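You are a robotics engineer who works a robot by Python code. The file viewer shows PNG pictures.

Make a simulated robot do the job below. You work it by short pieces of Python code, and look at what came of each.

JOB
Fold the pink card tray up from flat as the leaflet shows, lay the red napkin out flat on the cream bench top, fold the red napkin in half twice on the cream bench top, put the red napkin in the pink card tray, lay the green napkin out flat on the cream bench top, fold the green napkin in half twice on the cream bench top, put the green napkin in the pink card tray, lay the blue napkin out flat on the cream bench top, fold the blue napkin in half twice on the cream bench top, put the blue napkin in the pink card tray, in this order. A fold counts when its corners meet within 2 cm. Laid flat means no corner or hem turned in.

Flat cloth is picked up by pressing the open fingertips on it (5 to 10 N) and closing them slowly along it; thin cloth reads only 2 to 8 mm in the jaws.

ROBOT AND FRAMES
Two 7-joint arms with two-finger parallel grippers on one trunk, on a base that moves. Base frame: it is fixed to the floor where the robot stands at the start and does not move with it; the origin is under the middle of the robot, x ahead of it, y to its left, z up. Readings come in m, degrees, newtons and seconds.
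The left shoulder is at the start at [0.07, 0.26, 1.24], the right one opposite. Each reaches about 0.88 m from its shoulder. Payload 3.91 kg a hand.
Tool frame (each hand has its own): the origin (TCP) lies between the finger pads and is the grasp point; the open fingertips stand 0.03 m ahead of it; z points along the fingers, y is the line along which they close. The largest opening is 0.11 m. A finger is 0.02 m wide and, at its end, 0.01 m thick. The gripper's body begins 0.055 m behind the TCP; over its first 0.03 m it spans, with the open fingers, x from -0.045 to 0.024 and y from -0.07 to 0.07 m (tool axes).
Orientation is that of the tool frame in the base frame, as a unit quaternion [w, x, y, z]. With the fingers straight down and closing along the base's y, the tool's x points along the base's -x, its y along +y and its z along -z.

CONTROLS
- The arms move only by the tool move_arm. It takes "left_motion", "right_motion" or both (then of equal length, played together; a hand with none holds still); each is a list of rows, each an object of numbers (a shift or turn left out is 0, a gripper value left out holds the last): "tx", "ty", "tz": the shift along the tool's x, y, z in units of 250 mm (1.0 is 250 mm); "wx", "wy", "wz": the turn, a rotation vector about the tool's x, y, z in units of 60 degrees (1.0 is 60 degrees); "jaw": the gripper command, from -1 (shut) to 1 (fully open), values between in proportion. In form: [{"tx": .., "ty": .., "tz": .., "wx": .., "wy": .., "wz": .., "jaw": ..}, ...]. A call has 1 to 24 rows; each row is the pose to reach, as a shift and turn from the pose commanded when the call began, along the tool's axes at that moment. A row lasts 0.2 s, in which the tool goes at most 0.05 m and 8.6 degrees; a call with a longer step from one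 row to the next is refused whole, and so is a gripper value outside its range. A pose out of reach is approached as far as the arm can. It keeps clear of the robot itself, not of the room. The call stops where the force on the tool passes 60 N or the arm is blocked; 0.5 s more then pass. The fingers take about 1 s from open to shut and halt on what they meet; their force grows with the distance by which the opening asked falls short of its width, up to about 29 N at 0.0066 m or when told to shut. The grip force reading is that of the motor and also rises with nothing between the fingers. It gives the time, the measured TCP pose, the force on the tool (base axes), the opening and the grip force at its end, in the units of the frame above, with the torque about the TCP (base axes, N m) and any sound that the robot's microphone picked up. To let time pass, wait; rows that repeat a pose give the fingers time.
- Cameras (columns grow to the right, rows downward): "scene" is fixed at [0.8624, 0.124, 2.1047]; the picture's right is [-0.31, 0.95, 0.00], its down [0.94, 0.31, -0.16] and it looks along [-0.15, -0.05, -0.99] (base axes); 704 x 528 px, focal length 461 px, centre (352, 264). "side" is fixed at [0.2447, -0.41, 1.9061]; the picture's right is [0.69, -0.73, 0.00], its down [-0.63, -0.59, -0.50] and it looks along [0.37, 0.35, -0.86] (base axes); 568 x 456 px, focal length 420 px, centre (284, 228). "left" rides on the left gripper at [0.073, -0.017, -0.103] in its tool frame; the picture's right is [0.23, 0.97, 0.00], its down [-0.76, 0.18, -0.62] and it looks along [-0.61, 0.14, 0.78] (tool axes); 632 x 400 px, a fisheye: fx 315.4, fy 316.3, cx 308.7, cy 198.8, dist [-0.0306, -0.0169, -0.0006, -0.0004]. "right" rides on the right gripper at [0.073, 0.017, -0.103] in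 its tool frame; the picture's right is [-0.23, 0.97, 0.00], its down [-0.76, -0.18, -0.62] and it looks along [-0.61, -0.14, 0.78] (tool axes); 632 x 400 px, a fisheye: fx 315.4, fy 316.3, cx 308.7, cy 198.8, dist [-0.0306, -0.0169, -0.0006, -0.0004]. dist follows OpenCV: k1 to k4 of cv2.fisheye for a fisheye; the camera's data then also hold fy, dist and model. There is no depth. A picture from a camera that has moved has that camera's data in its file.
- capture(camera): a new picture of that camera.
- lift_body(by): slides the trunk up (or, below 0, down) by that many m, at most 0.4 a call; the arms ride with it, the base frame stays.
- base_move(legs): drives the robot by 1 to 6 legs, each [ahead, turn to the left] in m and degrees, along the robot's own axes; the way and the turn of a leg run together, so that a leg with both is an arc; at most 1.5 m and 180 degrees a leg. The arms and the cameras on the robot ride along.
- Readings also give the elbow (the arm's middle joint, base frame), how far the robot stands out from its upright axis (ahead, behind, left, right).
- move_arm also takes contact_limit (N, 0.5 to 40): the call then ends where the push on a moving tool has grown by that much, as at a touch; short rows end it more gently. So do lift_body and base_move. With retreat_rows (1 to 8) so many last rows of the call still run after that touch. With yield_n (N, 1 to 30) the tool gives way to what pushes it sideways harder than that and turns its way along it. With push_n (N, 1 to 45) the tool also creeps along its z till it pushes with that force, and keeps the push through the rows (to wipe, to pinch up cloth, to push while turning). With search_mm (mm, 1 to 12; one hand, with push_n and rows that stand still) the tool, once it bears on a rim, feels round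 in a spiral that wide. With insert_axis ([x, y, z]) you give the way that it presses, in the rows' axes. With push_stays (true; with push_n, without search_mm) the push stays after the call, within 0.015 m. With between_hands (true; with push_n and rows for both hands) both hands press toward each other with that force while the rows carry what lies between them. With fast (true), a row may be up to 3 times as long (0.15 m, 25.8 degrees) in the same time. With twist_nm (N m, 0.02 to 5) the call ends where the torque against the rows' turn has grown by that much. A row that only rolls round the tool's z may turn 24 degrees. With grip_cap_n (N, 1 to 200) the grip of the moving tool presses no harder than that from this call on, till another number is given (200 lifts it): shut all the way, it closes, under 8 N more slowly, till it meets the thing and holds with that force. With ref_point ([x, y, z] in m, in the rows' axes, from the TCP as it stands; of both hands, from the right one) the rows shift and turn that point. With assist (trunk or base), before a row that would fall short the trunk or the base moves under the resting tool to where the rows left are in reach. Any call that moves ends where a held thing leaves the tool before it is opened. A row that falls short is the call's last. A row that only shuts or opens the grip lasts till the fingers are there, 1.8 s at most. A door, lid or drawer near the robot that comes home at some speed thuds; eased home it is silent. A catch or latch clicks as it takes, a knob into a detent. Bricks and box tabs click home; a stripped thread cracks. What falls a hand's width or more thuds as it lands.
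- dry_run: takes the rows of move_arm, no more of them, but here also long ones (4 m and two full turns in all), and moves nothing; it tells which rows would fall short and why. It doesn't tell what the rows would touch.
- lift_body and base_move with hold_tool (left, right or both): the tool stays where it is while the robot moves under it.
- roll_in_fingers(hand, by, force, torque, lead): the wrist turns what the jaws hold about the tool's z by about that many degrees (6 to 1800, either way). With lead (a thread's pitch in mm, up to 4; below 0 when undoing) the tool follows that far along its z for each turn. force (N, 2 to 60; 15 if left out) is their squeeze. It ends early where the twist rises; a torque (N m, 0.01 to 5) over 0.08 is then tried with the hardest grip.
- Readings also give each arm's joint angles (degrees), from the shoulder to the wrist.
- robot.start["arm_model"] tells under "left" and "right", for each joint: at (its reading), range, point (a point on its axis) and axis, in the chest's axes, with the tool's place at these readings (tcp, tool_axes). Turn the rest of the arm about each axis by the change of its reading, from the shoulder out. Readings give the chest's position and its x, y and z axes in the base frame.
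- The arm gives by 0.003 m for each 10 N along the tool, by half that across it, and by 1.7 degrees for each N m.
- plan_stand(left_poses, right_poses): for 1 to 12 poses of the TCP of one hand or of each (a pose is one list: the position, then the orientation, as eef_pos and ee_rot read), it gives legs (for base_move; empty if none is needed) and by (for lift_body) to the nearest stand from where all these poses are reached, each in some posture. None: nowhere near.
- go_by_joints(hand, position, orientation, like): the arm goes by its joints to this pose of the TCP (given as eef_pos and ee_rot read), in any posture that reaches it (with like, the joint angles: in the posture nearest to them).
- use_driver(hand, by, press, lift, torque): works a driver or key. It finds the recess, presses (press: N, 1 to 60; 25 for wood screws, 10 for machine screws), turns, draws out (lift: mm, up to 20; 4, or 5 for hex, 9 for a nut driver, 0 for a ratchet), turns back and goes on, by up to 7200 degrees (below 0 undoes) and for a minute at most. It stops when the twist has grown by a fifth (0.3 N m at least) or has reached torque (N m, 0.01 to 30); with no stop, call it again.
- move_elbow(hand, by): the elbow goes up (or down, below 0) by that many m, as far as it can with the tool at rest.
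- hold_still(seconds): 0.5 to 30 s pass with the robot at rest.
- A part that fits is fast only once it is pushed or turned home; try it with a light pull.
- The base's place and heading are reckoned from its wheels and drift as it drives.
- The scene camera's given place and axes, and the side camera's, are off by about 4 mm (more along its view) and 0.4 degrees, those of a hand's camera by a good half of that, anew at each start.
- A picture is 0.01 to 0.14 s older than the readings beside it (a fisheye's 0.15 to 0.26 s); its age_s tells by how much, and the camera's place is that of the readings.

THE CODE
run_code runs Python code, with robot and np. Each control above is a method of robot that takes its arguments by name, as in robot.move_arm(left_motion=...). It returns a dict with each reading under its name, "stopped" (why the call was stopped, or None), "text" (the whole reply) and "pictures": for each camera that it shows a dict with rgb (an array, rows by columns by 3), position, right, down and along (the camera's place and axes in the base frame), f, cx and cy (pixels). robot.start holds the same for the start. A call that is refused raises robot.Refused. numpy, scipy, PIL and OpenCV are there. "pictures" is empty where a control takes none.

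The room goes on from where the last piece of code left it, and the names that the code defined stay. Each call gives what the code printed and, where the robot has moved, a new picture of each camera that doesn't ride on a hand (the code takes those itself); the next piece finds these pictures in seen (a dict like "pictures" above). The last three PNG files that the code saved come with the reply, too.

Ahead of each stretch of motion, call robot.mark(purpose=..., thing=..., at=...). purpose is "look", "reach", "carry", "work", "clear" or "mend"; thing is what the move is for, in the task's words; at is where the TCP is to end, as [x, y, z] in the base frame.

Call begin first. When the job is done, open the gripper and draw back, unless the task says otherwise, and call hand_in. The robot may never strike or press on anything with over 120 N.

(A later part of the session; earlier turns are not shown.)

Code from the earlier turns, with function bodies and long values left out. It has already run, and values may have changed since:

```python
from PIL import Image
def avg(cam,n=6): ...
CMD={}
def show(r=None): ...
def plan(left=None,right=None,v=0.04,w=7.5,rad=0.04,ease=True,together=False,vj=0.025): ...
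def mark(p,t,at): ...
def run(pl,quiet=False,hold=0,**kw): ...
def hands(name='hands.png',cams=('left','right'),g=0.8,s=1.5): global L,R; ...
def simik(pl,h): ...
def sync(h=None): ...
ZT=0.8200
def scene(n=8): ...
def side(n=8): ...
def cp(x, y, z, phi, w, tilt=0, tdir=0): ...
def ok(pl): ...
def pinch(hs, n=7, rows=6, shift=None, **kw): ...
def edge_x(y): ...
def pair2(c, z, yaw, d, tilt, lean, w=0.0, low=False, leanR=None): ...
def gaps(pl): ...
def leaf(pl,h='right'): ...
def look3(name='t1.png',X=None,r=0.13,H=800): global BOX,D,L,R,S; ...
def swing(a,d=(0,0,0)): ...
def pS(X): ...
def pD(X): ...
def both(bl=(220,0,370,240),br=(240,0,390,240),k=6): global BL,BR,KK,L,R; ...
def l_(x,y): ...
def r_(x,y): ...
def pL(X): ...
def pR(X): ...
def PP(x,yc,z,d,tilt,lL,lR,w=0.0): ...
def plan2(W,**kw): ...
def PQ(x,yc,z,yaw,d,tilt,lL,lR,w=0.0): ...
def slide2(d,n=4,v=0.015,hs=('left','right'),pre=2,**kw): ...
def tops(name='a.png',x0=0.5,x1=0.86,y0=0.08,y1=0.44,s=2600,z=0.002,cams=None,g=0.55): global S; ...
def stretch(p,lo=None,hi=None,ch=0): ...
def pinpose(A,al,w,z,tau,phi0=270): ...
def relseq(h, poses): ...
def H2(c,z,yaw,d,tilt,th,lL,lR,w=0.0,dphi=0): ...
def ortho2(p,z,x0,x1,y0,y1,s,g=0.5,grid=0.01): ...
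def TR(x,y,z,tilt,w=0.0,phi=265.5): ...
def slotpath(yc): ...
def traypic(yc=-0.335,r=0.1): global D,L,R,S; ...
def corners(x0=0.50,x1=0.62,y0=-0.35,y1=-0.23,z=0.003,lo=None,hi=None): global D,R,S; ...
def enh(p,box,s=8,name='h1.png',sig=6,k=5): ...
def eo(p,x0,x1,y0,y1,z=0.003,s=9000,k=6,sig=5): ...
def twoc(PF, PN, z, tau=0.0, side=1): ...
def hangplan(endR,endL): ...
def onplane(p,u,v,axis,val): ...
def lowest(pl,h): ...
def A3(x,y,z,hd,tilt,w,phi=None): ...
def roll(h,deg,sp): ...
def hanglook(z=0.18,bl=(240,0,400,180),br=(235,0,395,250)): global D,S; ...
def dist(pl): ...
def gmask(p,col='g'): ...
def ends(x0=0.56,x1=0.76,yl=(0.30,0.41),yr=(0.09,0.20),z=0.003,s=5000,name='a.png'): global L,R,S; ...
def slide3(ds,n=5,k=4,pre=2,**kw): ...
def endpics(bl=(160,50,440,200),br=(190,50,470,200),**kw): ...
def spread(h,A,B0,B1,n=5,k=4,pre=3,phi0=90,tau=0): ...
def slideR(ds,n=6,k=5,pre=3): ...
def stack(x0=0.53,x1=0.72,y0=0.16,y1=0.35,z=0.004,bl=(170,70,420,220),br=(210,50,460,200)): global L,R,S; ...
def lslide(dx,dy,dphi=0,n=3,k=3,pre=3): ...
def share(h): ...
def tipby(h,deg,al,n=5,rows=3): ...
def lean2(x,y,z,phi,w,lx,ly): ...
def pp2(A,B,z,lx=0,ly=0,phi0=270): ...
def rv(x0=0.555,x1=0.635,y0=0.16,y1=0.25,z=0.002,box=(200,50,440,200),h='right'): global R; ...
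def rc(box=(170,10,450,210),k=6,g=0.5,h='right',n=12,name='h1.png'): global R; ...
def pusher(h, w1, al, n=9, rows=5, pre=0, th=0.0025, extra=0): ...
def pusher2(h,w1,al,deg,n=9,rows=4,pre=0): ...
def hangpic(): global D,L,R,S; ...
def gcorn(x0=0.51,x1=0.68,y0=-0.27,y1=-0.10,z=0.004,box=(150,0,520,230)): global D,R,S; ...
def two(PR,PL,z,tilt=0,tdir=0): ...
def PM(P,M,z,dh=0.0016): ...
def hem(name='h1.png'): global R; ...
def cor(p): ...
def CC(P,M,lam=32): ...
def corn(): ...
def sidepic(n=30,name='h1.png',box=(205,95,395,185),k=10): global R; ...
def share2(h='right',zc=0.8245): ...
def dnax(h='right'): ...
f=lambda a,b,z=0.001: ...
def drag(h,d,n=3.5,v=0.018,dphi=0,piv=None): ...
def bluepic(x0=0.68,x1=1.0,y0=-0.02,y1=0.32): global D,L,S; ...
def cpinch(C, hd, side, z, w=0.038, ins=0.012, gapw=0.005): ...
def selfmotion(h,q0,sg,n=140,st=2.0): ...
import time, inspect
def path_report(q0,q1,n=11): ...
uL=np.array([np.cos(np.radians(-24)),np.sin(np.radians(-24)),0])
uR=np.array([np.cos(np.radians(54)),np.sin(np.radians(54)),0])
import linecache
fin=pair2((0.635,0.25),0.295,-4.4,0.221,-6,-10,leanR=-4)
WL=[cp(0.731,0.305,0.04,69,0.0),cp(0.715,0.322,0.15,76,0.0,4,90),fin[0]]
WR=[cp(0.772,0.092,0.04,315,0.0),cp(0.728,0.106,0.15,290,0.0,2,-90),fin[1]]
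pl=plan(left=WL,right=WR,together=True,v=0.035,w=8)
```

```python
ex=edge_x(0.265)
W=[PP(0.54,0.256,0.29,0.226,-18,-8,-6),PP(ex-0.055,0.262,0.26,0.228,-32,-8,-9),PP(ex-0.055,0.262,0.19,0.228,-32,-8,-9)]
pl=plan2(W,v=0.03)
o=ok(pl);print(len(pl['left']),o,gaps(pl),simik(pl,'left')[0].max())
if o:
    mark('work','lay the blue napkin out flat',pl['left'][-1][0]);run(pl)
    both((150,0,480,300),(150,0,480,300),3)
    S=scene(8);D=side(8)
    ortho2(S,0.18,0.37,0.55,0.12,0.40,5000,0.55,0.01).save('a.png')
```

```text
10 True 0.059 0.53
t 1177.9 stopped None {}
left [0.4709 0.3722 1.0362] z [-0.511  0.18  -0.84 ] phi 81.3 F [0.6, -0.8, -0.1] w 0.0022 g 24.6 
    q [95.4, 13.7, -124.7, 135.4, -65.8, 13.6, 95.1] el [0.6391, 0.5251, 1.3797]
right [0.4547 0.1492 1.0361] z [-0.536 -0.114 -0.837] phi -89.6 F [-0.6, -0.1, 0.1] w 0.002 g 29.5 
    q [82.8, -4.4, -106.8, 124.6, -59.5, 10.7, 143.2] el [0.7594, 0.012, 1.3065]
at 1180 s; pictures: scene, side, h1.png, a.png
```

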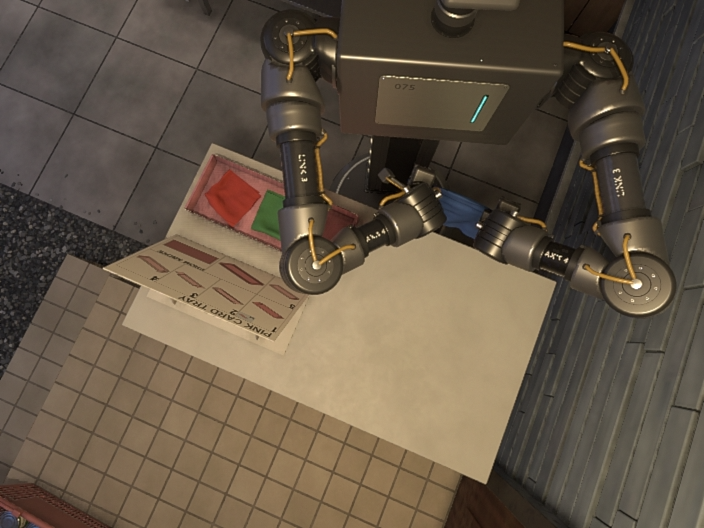

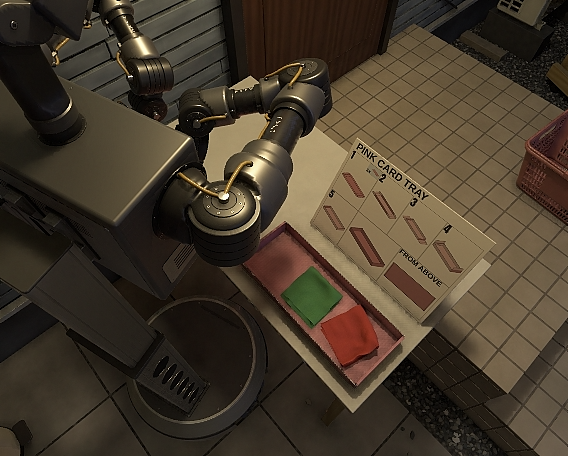

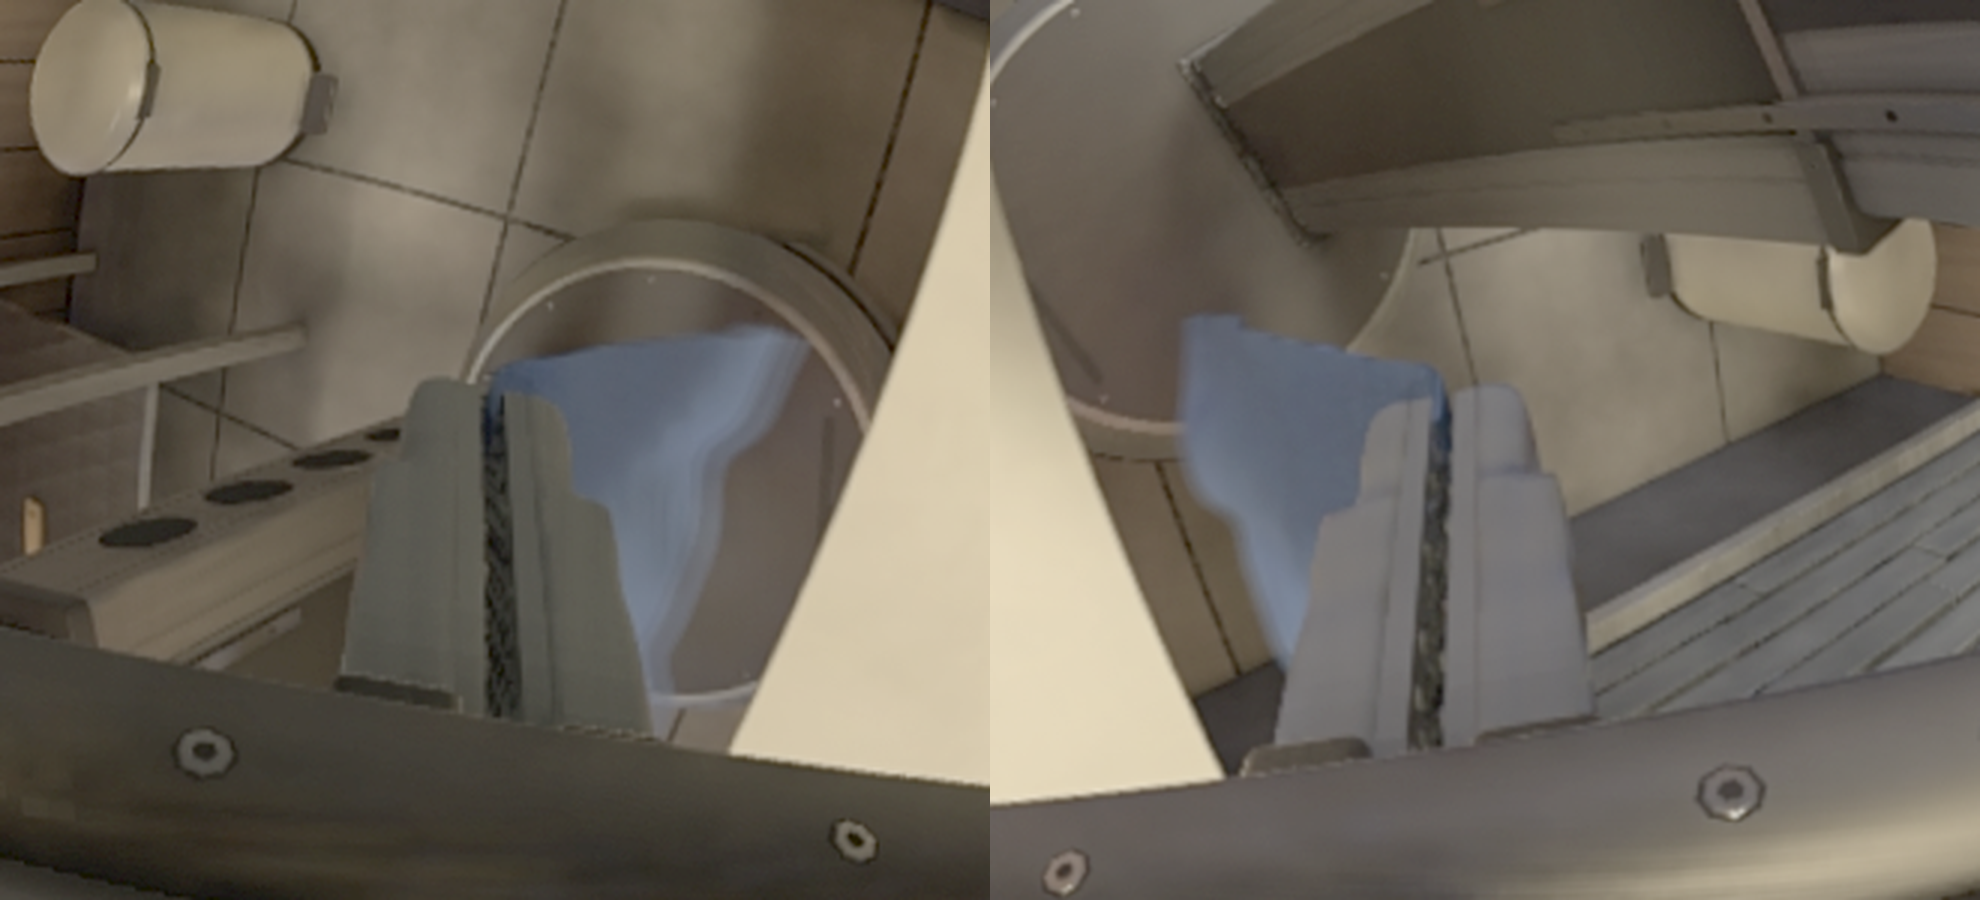

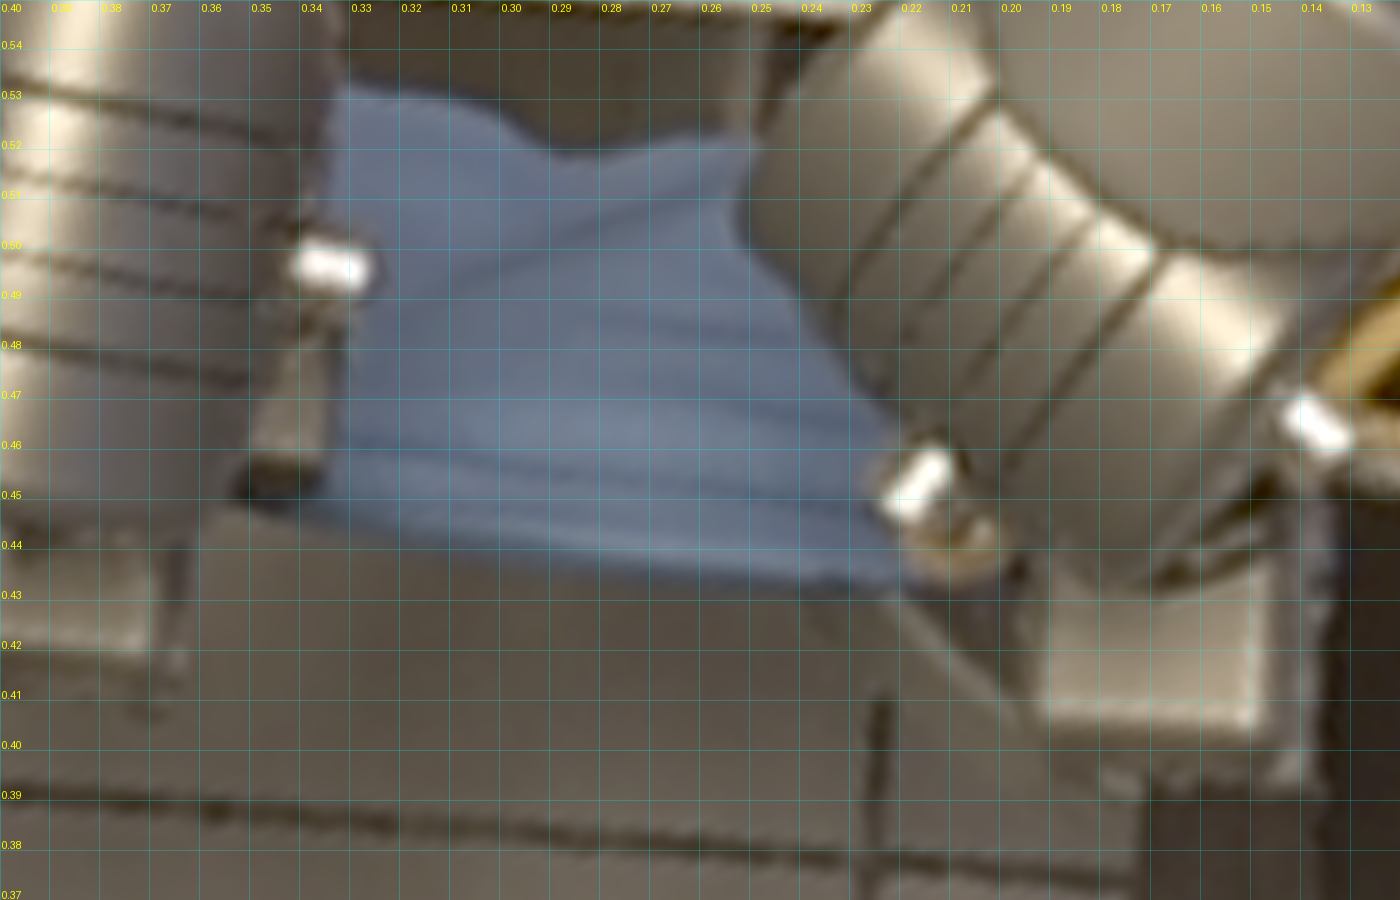

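```python
W=[PP(ex+0.06,0.262,0.125,0.229,-22,-8,-8),PP(ex+0.185,0.26,0.075,0.23,-14,-8,-8),PP(0.718,0.258,0.045,0.23,-6,-8,-8)]
pl=plan2(W,v=0.022)
o=ok(pl);print(len(pl['left']),o,gaps(pl),simik(pl,'left')[0].max())
if o:
    mark('work','lay the blue napkin out flat',pl['left'][-1][0]);run(pl)
    hands('h1.png')
    S=scene(8);D=side(8)
    ortho2(S,0.003,0.42,0.80,0.08,0.46,3000,0.55,0.02).save('a.png')
```

```text
16 True 0.06 0.52
t 1183.4 stopped None {}
left [0.7279 0.3704 0.8938] z [-0.099  0.145 -0.985] phi 85.0 F [0.7, -0.4, -0.4] w 0.0023 g 24.6 
    q [83.1, 6.9, -127.0, 81.8, -61.6, -0.5, 58.8] el [0.6512, 0.4848, 1.3026]
right [0.7132 0.146  0.8947] z [-0.12  -0.134 -0.984] phi -93.6 F [0.5, 0.2, 0.2] w 0.002 g 29.2 
    q [82.3, -2.0, -126.1, 86.3, -59.7, 2.9, 106.6] el [0.7674, -0.0075, 1.2983]
at 1184 s; pictures: scene, side, h1.png, a.png
```

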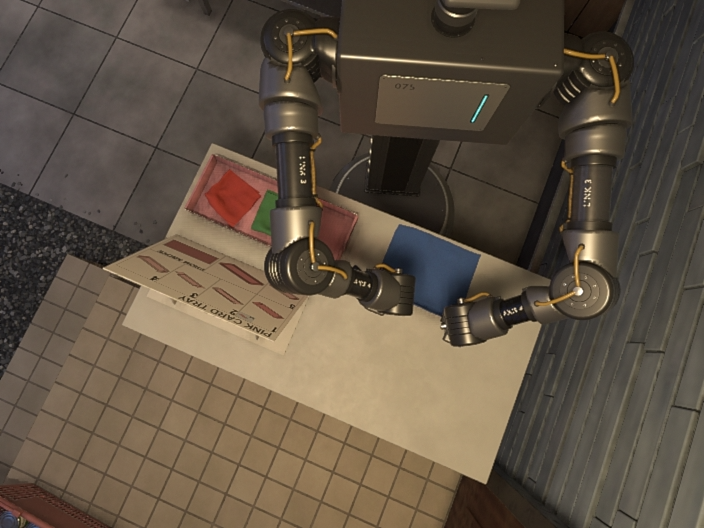

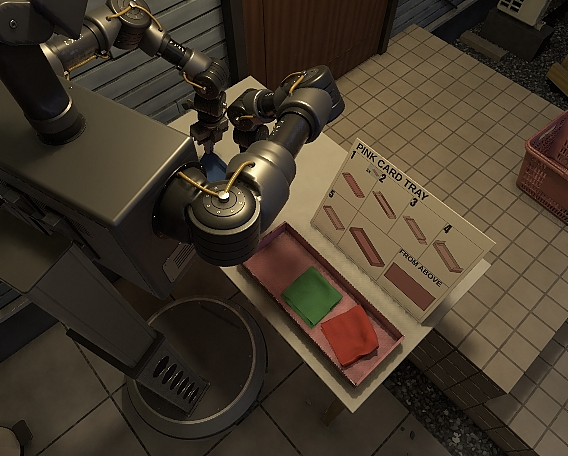

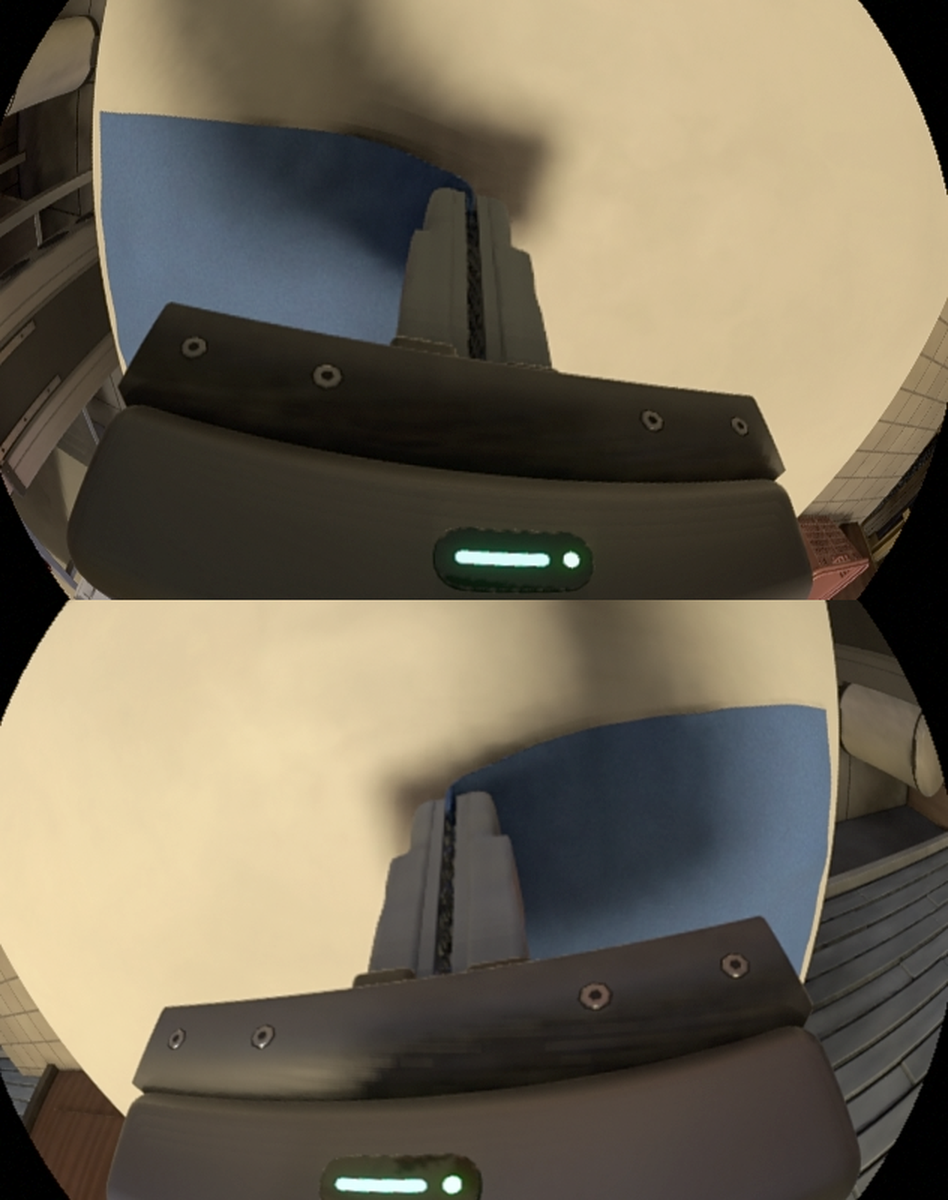

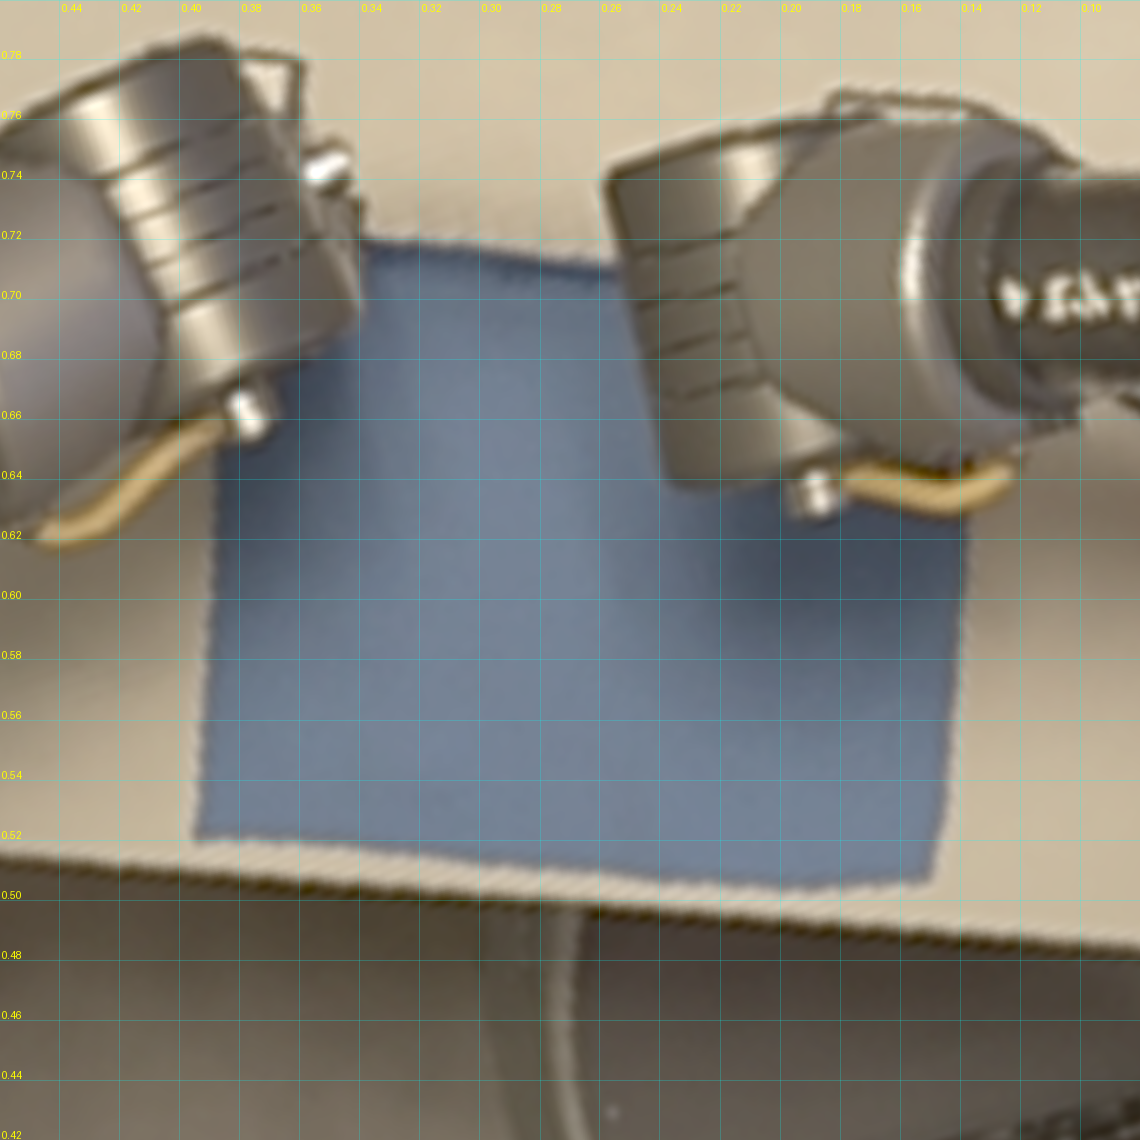

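```python
W=[PP(0.735,0.2568,0.022,0.23,-5,-6,-6),PP(0.743,0.256,0.008,0.23,-4,-4,-4)]
pl=plan2(W,v=0.014)
if ok(pl):
    mark('work','lay the blue napkin out flat',pl['left'][-1][0]);run(pl,quiet=True)
    W=[PP(0.753,0.2553,0.008,0.23,-3,-3,-3,0.022),PP(0.764,0.2545,0.008,0.23,-2,-3,-3,0.03)]
    pl=plan2(W,v=0.007,vj=0.01,ease=False)
    mark('clear','blue napkin',pl['left'][-1][0]);run(pl)
    both((200,40,420,240),(200,40,420,240),4)
    S=scene(8)
    ortho2(S,0.003,0.46,0.84,0.08,0.46,2600,0.55,0.02).save('c.png')
```

```text
t 1186.5 stopped None {}
left [0.7726 0.368  0.857 ] z [-0.039  0.054 -0.998] phi 85.4 F [0.4, -0.2, -0.4] w 0.0305 g 0.1 
    q [77.3, 6.5, -124.6, 67.8, -55.8, 0.8, 47.5] el [0.6426, 0.4779, 1.2643]
right [0.7551 0.1391 0.8574] z [-0.043 -0.048 -0.998] phi -94.2 F [-0.2, 0.1, -0.2] w 0.03 g 0.0 
    q [77.9, 1.8, -126.1, 79.7, -54.8, -3.3, 97.8] el [0.7649, -0.0296, 1.2679]
at 1187 s; pictures: scene, side, h1.png, c.png
```

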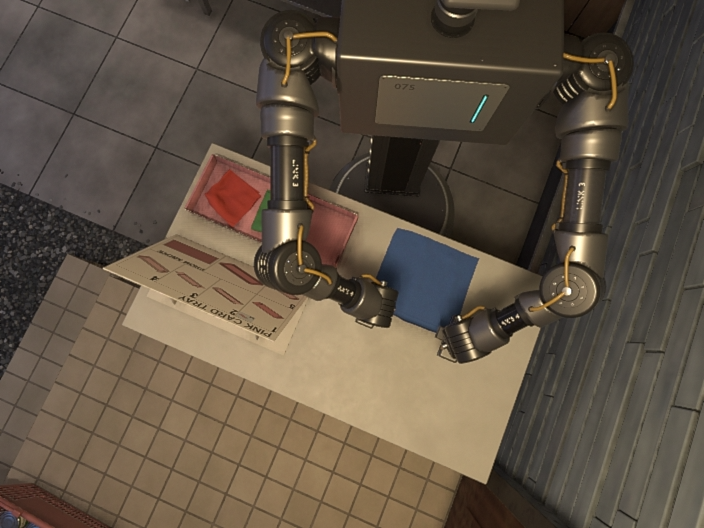

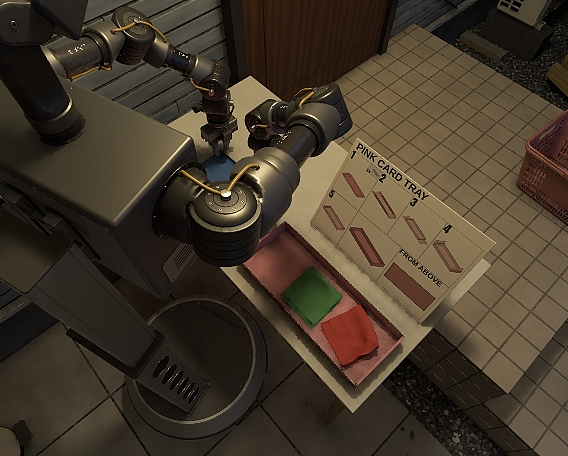

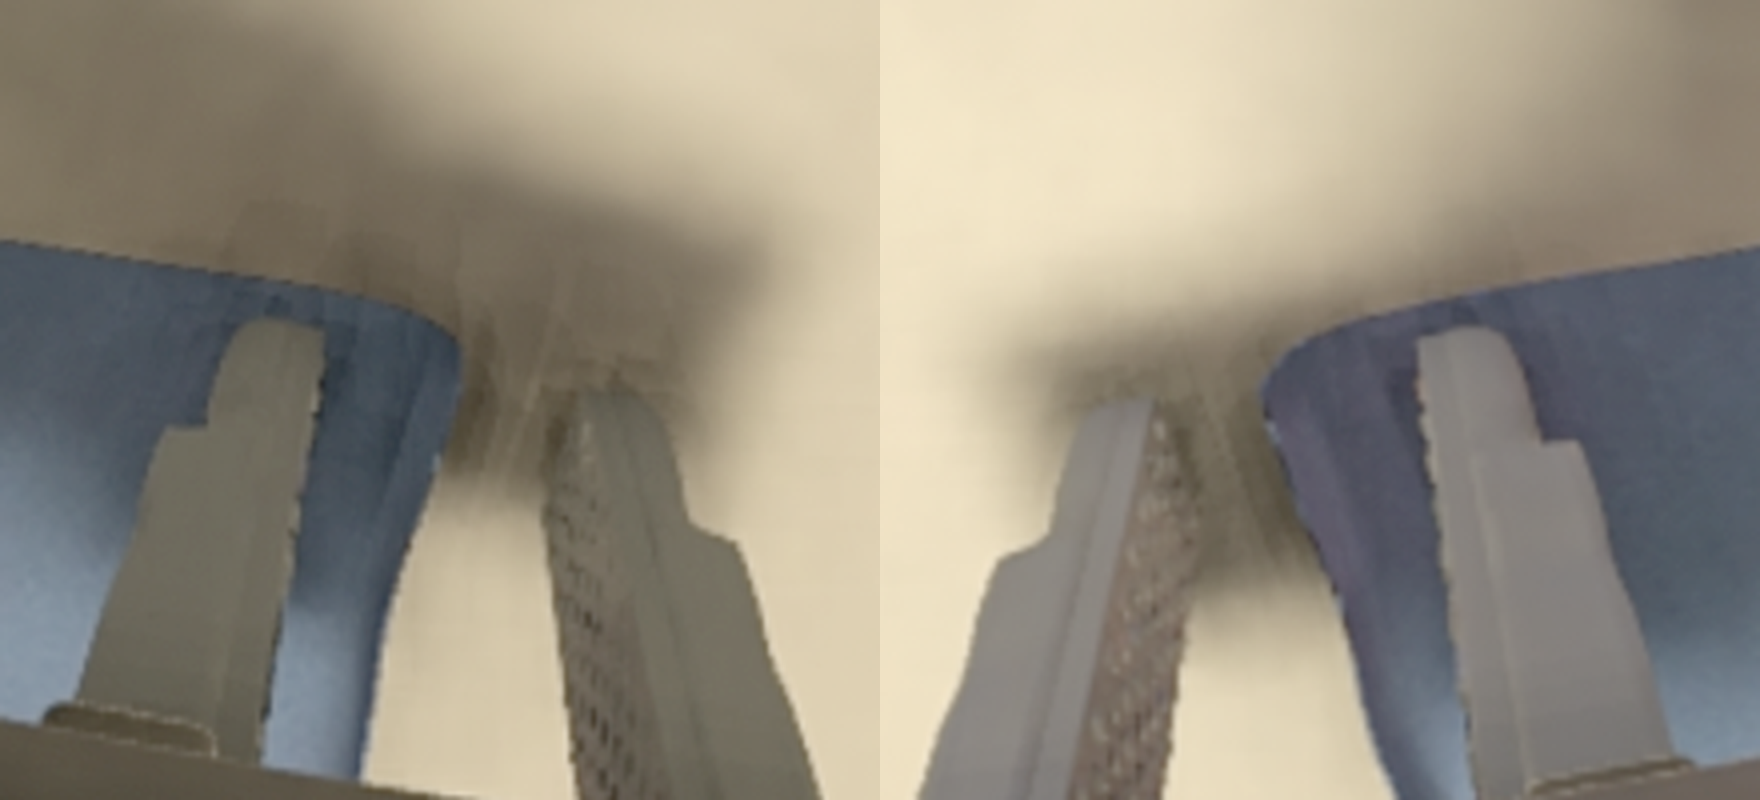

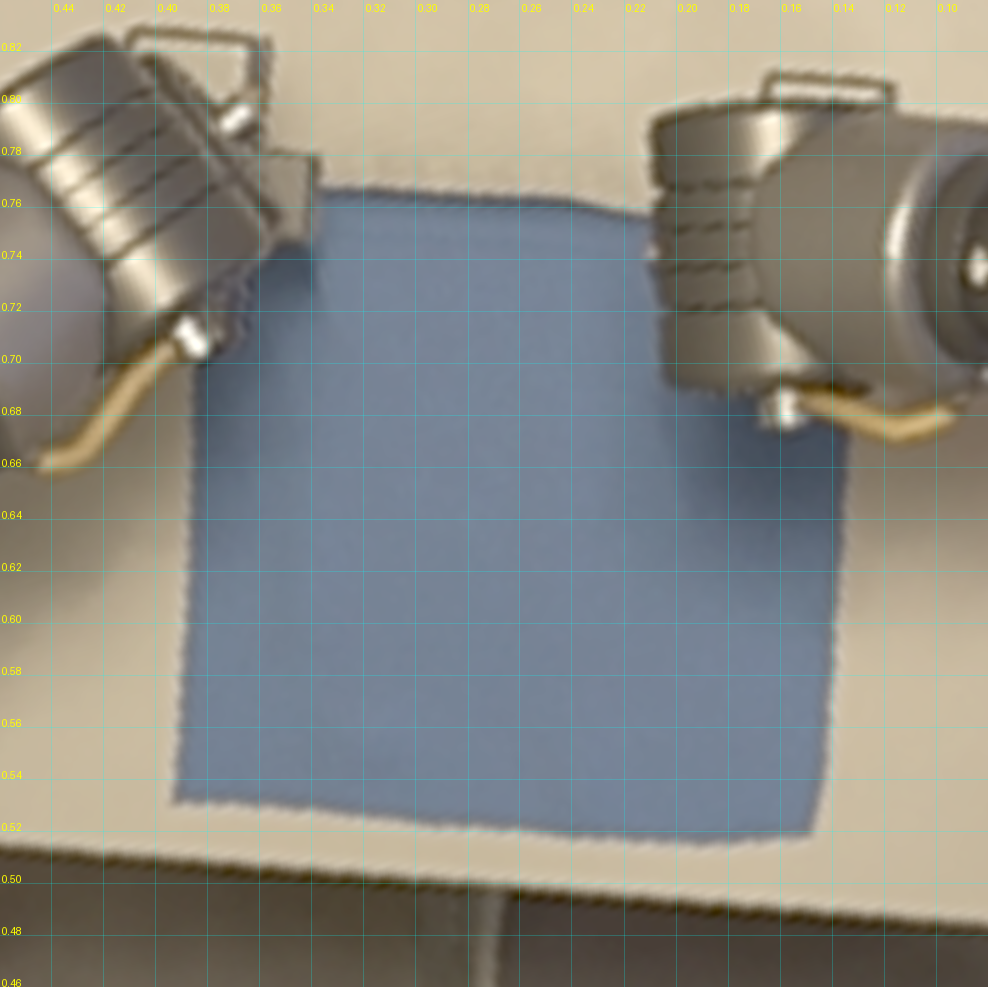

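```python
W=[PP(0.778,0.2535,0.004,0.23,0,-2,-2,0.03),PP(0.802,0.2516,0.004,0.23,0,-2,-2,0.03)]
pl=plan2(W,v=0.008,ease=False)
if ok(pl):
    mark('work','lay the blue napkin out flat',pl['left'][-1][0]);run(pl)
    both((160,40,420,240),(200,40,460,240),3)
    S=scene(8)
    ortho2(S,0.003,0.46,0.84,0.08,0.46,2600,0.55,0.02).save('c.png')
```

```text
t 1187.9 stopped None {}
left [0.8115 0.3674 0.8521] z [-0.001  0.034 -0.999] phi 85.3 F [0.0, 0.6, 0.1] w 0.0305 g 0.0 
    q [76.4, 3.2, -125.1, 57.4, -53.8, 5.0, 42.5] el [0.6463, 0.4547, 1.2599]
right [0.7929 0.1365 0.8519] z [-0.008 -0.035 -0.999] phi -94.3 F [-0.6, 0.7, -0.6] w 0.03 g 0.0 
    q [76.8, 3.0, -123.7, 73.4, -55.7, -3.3, 91.1] el [0.7662, -0.0408, 1.2605]
at 1188 s; pictures: scene, side, h1.png, c.png
```

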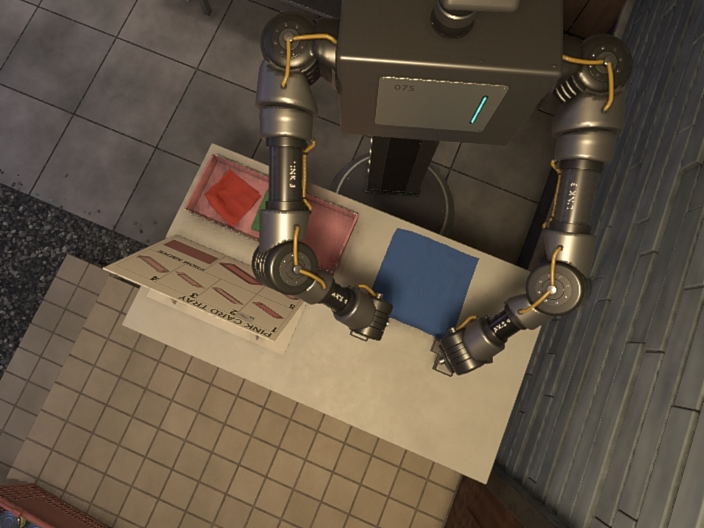

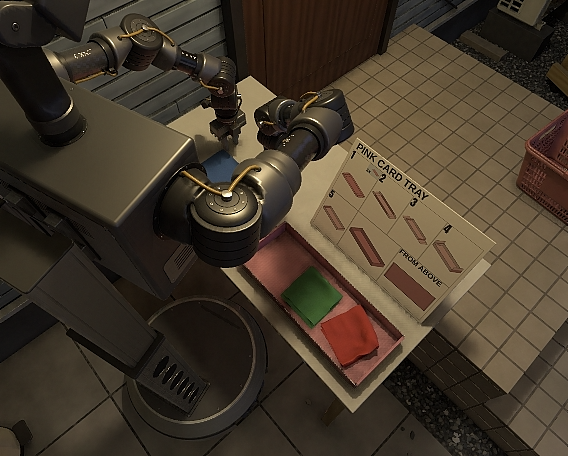

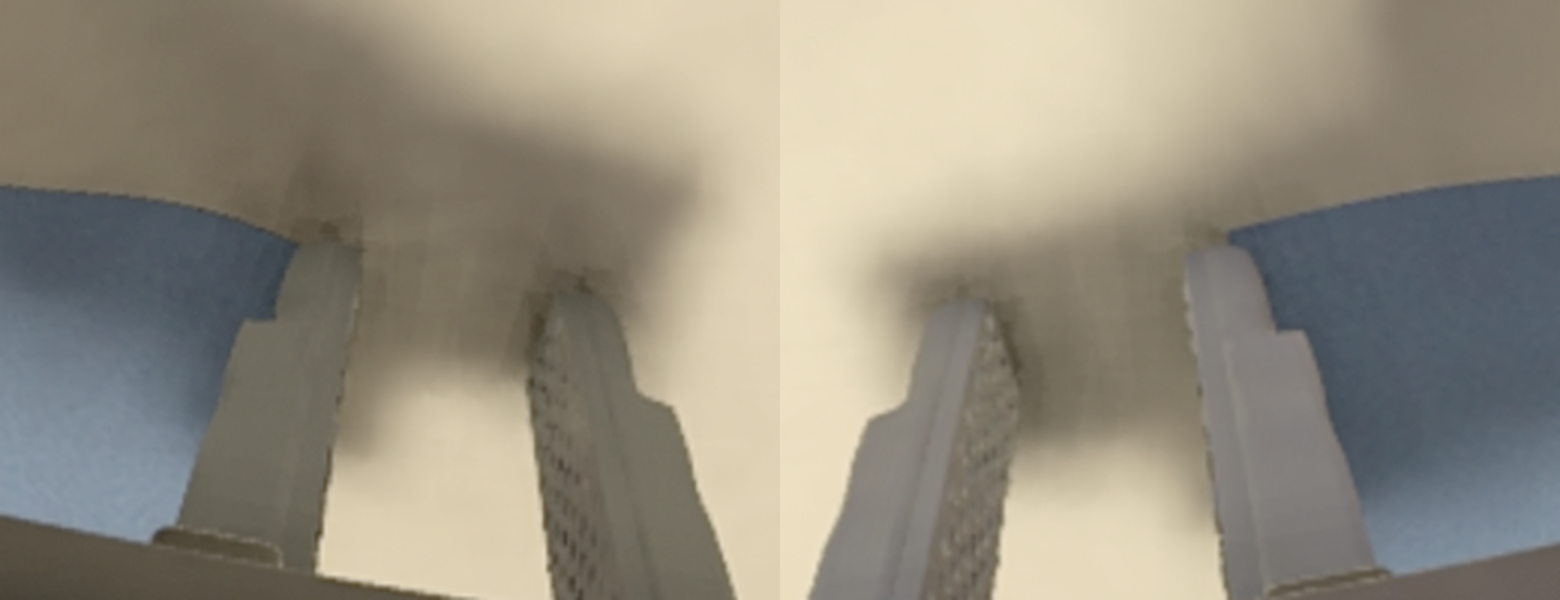

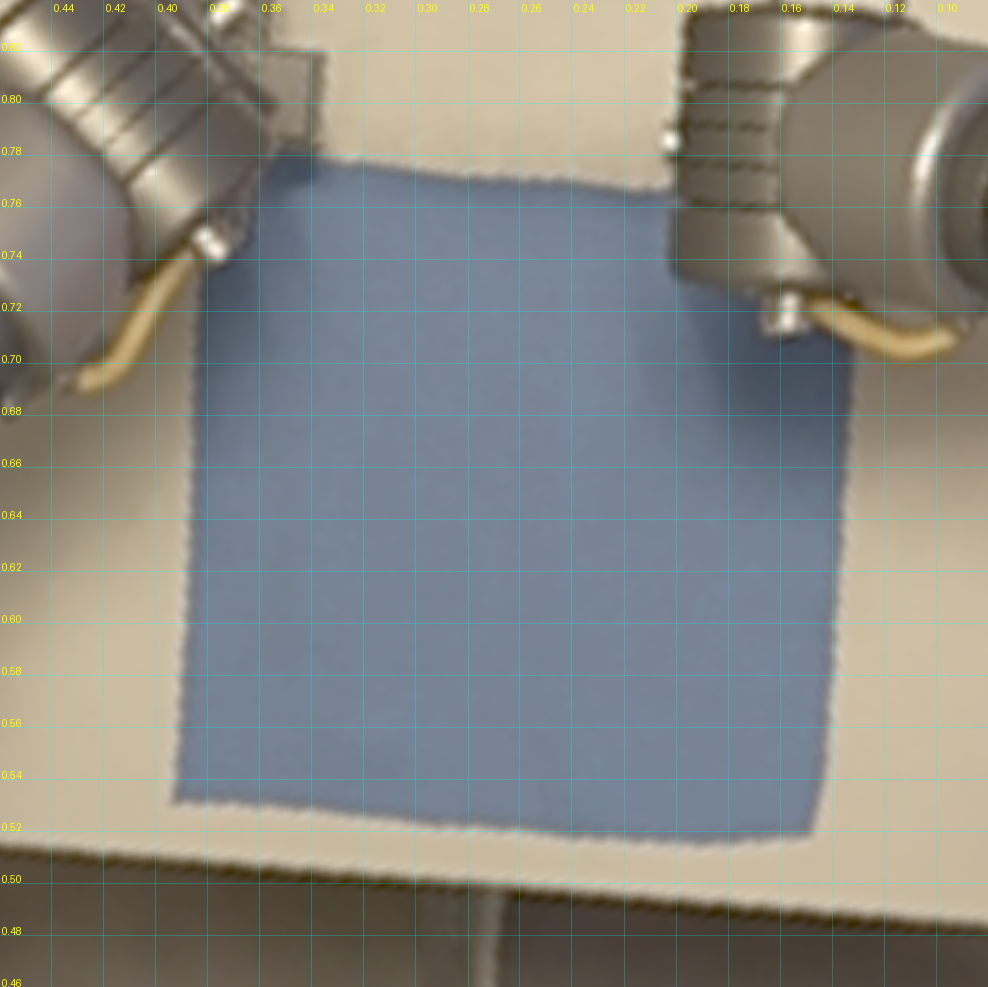

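```python
W=[PP(0.800,0.252,0.045,0.232,0,0,0,0.034),PP(0.745,0.257,0.10,0.24,0,0,0,0.045),PP(0.652,0.262,0.10,0.24,0,0,0,0.052)]
pl=plan2(W,v=0.035)
if ok(pl):
    mark('reach','blue napkin',pl['left'][-1][0]);run(pl)
S=scene(12);L=avg('left',8);R=avg('right',8)
ims=[ortho2(p,0.001,0.50,0.82,0.11,0.41,2200,0.6,0.02) for p in (S,L,R)]
im=Image.new('RGB',(sum(i.width for i in ims),ims[0].height))
for k,i in enumerate(ims): im.paste(i,(k*i.width,0))
im.save('a.png')
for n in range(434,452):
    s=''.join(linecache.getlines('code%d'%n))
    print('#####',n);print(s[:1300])
```

```text
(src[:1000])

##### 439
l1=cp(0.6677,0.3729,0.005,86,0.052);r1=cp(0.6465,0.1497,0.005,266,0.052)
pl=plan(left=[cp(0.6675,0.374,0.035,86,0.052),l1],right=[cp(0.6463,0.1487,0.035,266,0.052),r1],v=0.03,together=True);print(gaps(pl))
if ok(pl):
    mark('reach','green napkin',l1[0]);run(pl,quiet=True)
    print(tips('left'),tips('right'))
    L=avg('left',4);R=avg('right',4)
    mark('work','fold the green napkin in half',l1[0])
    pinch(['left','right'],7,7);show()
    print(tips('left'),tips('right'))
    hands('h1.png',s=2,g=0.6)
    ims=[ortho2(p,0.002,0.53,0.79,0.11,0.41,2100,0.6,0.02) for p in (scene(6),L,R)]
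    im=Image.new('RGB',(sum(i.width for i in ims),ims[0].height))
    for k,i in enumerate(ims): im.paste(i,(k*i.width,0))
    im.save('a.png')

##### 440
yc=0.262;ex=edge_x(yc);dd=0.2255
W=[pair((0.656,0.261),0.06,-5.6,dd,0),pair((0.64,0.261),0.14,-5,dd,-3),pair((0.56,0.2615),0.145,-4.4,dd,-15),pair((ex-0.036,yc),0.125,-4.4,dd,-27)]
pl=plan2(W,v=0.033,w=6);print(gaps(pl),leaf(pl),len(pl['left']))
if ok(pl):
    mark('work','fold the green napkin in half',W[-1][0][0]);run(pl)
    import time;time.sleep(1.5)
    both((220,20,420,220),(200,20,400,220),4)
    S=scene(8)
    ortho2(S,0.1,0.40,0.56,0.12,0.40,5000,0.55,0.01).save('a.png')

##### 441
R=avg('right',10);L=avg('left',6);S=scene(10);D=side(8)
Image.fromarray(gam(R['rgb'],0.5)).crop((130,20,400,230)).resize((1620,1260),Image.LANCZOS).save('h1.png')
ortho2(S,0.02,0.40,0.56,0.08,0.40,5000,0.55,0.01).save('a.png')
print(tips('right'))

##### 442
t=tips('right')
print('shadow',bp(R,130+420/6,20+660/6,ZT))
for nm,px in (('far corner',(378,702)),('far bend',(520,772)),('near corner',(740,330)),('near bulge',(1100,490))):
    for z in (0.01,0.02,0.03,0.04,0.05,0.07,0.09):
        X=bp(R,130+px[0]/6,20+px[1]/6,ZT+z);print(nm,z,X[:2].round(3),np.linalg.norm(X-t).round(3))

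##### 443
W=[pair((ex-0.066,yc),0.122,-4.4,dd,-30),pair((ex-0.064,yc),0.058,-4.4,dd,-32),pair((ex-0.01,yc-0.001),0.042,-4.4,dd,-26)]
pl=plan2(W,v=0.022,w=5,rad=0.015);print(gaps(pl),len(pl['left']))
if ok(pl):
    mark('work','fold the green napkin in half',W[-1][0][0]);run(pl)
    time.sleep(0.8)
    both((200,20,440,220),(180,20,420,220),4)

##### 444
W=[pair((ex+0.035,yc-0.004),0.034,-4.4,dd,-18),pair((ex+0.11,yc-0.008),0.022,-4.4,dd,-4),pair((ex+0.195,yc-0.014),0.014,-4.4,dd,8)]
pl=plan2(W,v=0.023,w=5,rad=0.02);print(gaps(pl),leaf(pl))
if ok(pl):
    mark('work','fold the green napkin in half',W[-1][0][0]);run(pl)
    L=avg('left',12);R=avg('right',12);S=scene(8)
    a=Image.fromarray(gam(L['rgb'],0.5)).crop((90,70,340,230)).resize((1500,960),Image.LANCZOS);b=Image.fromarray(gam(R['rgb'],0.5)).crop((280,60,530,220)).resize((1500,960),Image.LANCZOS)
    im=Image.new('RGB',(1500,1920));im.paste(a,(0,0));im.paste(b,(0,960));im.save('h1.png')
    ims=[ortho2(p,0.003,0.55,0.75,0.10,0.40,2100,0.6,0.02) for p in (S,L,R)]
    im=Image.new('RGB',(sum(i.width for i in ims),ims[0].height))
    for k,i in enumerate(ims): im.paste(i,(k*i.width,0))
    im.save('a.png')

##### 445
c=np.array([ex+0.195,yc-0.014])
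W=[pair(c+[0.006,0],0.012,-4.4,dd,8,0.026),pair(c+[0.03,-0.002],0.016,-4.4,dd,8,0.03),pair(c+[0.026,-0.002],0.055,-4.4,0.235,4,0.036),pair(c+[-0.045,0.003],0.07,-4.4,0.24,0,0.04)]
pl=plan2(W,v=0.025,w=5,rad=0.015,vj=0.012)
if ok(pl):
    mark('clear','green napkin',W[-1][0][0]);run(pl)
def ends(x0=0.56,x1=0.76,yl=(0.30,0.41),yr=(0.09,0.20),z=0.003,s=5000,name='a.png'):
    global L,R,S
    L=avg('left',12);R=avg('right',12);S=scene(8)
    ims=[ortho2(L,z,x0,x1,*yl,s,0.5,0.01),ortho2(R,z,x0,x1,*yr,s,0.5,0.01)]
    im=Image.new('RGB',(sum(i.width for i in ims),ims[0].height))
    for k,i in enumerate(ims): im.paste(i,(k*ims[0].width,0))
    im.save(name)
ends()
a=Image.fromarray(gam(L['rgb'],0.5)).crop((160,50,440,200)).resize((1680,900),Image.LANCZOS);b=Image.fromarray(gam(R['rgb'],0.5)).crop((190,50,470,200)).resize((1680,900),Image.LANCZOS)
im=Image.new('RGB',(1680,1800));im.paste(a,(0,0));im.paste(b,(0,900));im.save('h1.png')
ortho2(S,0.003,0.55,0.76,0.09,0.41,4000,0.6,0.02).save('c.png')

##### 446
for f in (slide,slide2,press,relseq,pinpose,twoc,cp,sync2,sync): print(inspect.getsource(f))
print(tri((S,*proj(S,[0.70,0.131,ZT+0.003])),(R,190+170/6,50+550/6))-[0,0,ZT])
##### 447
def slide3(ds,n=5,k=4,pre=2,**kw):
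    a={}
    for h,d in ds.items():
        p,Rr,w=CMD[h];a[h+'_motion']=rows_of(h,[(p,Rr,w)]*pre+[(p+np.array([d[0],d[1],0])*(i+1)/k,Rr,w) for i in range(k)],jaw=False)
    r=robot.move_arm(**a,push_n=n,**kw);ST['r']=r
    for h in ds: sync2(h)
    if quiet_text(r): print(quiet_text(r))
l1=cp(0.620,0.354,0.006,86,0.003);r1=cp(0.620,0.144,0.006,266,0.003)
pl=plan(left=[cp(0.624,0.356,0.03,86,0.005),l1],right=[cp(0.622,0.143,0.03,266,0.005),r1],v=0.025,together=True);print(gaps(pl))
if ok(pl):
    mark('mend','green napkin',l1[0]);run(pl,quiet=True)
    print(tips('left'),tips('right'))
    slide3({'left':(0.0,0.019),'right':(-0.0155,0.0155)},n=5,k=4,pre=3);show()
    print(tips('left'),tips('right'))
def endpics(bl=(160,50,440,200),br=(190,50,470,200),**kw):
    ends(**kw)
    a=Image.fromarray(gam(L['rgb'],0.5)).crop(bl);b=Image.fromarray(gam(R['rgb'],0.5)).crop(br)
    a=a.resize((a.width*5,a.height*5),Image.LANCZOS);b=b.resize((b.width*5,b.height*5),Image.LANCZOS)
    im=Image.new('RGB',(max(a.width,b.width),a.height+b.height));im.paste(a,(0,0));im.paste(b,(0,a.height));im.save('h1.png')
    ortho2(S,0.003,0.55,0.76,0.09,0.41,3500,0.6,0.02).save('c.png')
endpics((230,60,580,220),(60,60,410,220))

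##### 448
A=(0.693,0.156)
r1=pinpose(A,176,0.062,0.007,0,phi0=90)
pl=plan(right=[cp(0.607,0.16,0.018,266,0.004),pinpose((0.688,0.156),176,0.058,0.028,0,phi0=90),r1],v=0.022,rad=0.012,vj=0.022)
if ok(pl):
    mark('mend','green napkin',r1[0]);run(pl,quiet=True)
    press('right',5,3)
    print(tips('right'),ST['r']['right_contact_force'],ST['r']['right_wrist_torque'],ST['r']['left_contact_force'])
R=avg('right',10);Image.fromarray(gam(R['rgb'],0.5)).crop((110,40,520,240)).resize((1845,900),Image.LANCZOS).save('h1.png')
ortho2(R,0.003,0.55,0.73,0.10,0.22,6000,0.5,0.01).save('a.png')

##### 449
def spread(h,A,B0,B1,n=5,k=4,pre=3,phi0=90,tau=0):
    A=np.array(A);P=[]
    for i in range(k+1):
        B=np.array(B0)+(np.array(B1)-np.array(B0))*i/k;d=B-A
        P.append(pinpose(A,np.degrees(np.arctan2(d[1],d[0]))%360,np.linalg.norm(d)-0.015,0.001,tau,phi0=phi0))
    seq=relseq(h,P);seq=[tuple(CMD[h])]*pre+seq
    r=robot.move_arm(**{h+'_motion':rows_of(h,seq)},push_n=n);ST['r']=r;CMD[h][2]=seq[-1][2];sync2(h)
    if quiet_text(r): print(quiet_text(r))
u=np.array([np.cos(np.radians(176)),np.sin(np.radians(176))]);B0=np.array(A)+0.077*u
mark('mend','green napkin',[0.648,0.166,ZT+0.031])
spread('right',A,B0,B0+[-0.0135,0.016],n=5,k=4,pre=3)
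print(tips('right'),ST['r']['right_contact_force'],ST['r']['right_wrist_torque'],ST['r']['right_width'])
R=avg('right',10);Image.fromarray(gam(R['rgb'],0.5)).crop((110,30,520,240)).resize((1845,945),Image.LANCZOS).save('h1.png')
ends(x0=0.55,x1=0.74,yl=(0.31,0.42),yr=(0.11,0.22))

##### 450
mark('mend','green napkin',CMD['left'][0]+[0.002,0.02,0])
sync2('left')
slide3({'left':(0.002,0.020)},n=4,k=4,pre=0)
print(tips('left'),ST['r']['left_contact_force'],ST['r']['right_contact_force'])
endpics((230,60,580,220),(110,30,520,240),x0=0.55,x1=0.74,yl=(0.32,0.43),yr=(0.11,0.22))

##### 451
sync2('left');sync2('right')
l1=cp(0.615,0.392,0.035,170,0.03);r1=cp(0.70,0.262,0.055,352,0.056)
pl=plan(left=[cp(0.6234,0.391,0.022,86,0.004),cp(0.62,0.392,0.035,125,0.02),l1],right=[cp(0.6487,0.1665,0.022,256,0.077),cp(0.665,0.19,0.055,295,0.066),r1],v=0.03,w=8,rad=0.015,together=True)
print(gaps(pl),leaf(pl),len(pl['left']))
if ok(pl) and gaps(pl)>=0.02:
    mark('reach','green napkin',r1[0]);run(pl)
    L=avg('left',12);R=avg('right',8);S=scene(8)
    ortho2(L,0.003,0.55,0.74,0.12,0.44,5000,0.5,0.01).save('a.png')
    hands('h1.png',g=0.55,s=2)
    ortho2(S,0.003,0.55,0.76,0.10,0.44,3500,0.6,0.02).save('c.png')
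at 1190 s; pictures: scene, side, a.png
```

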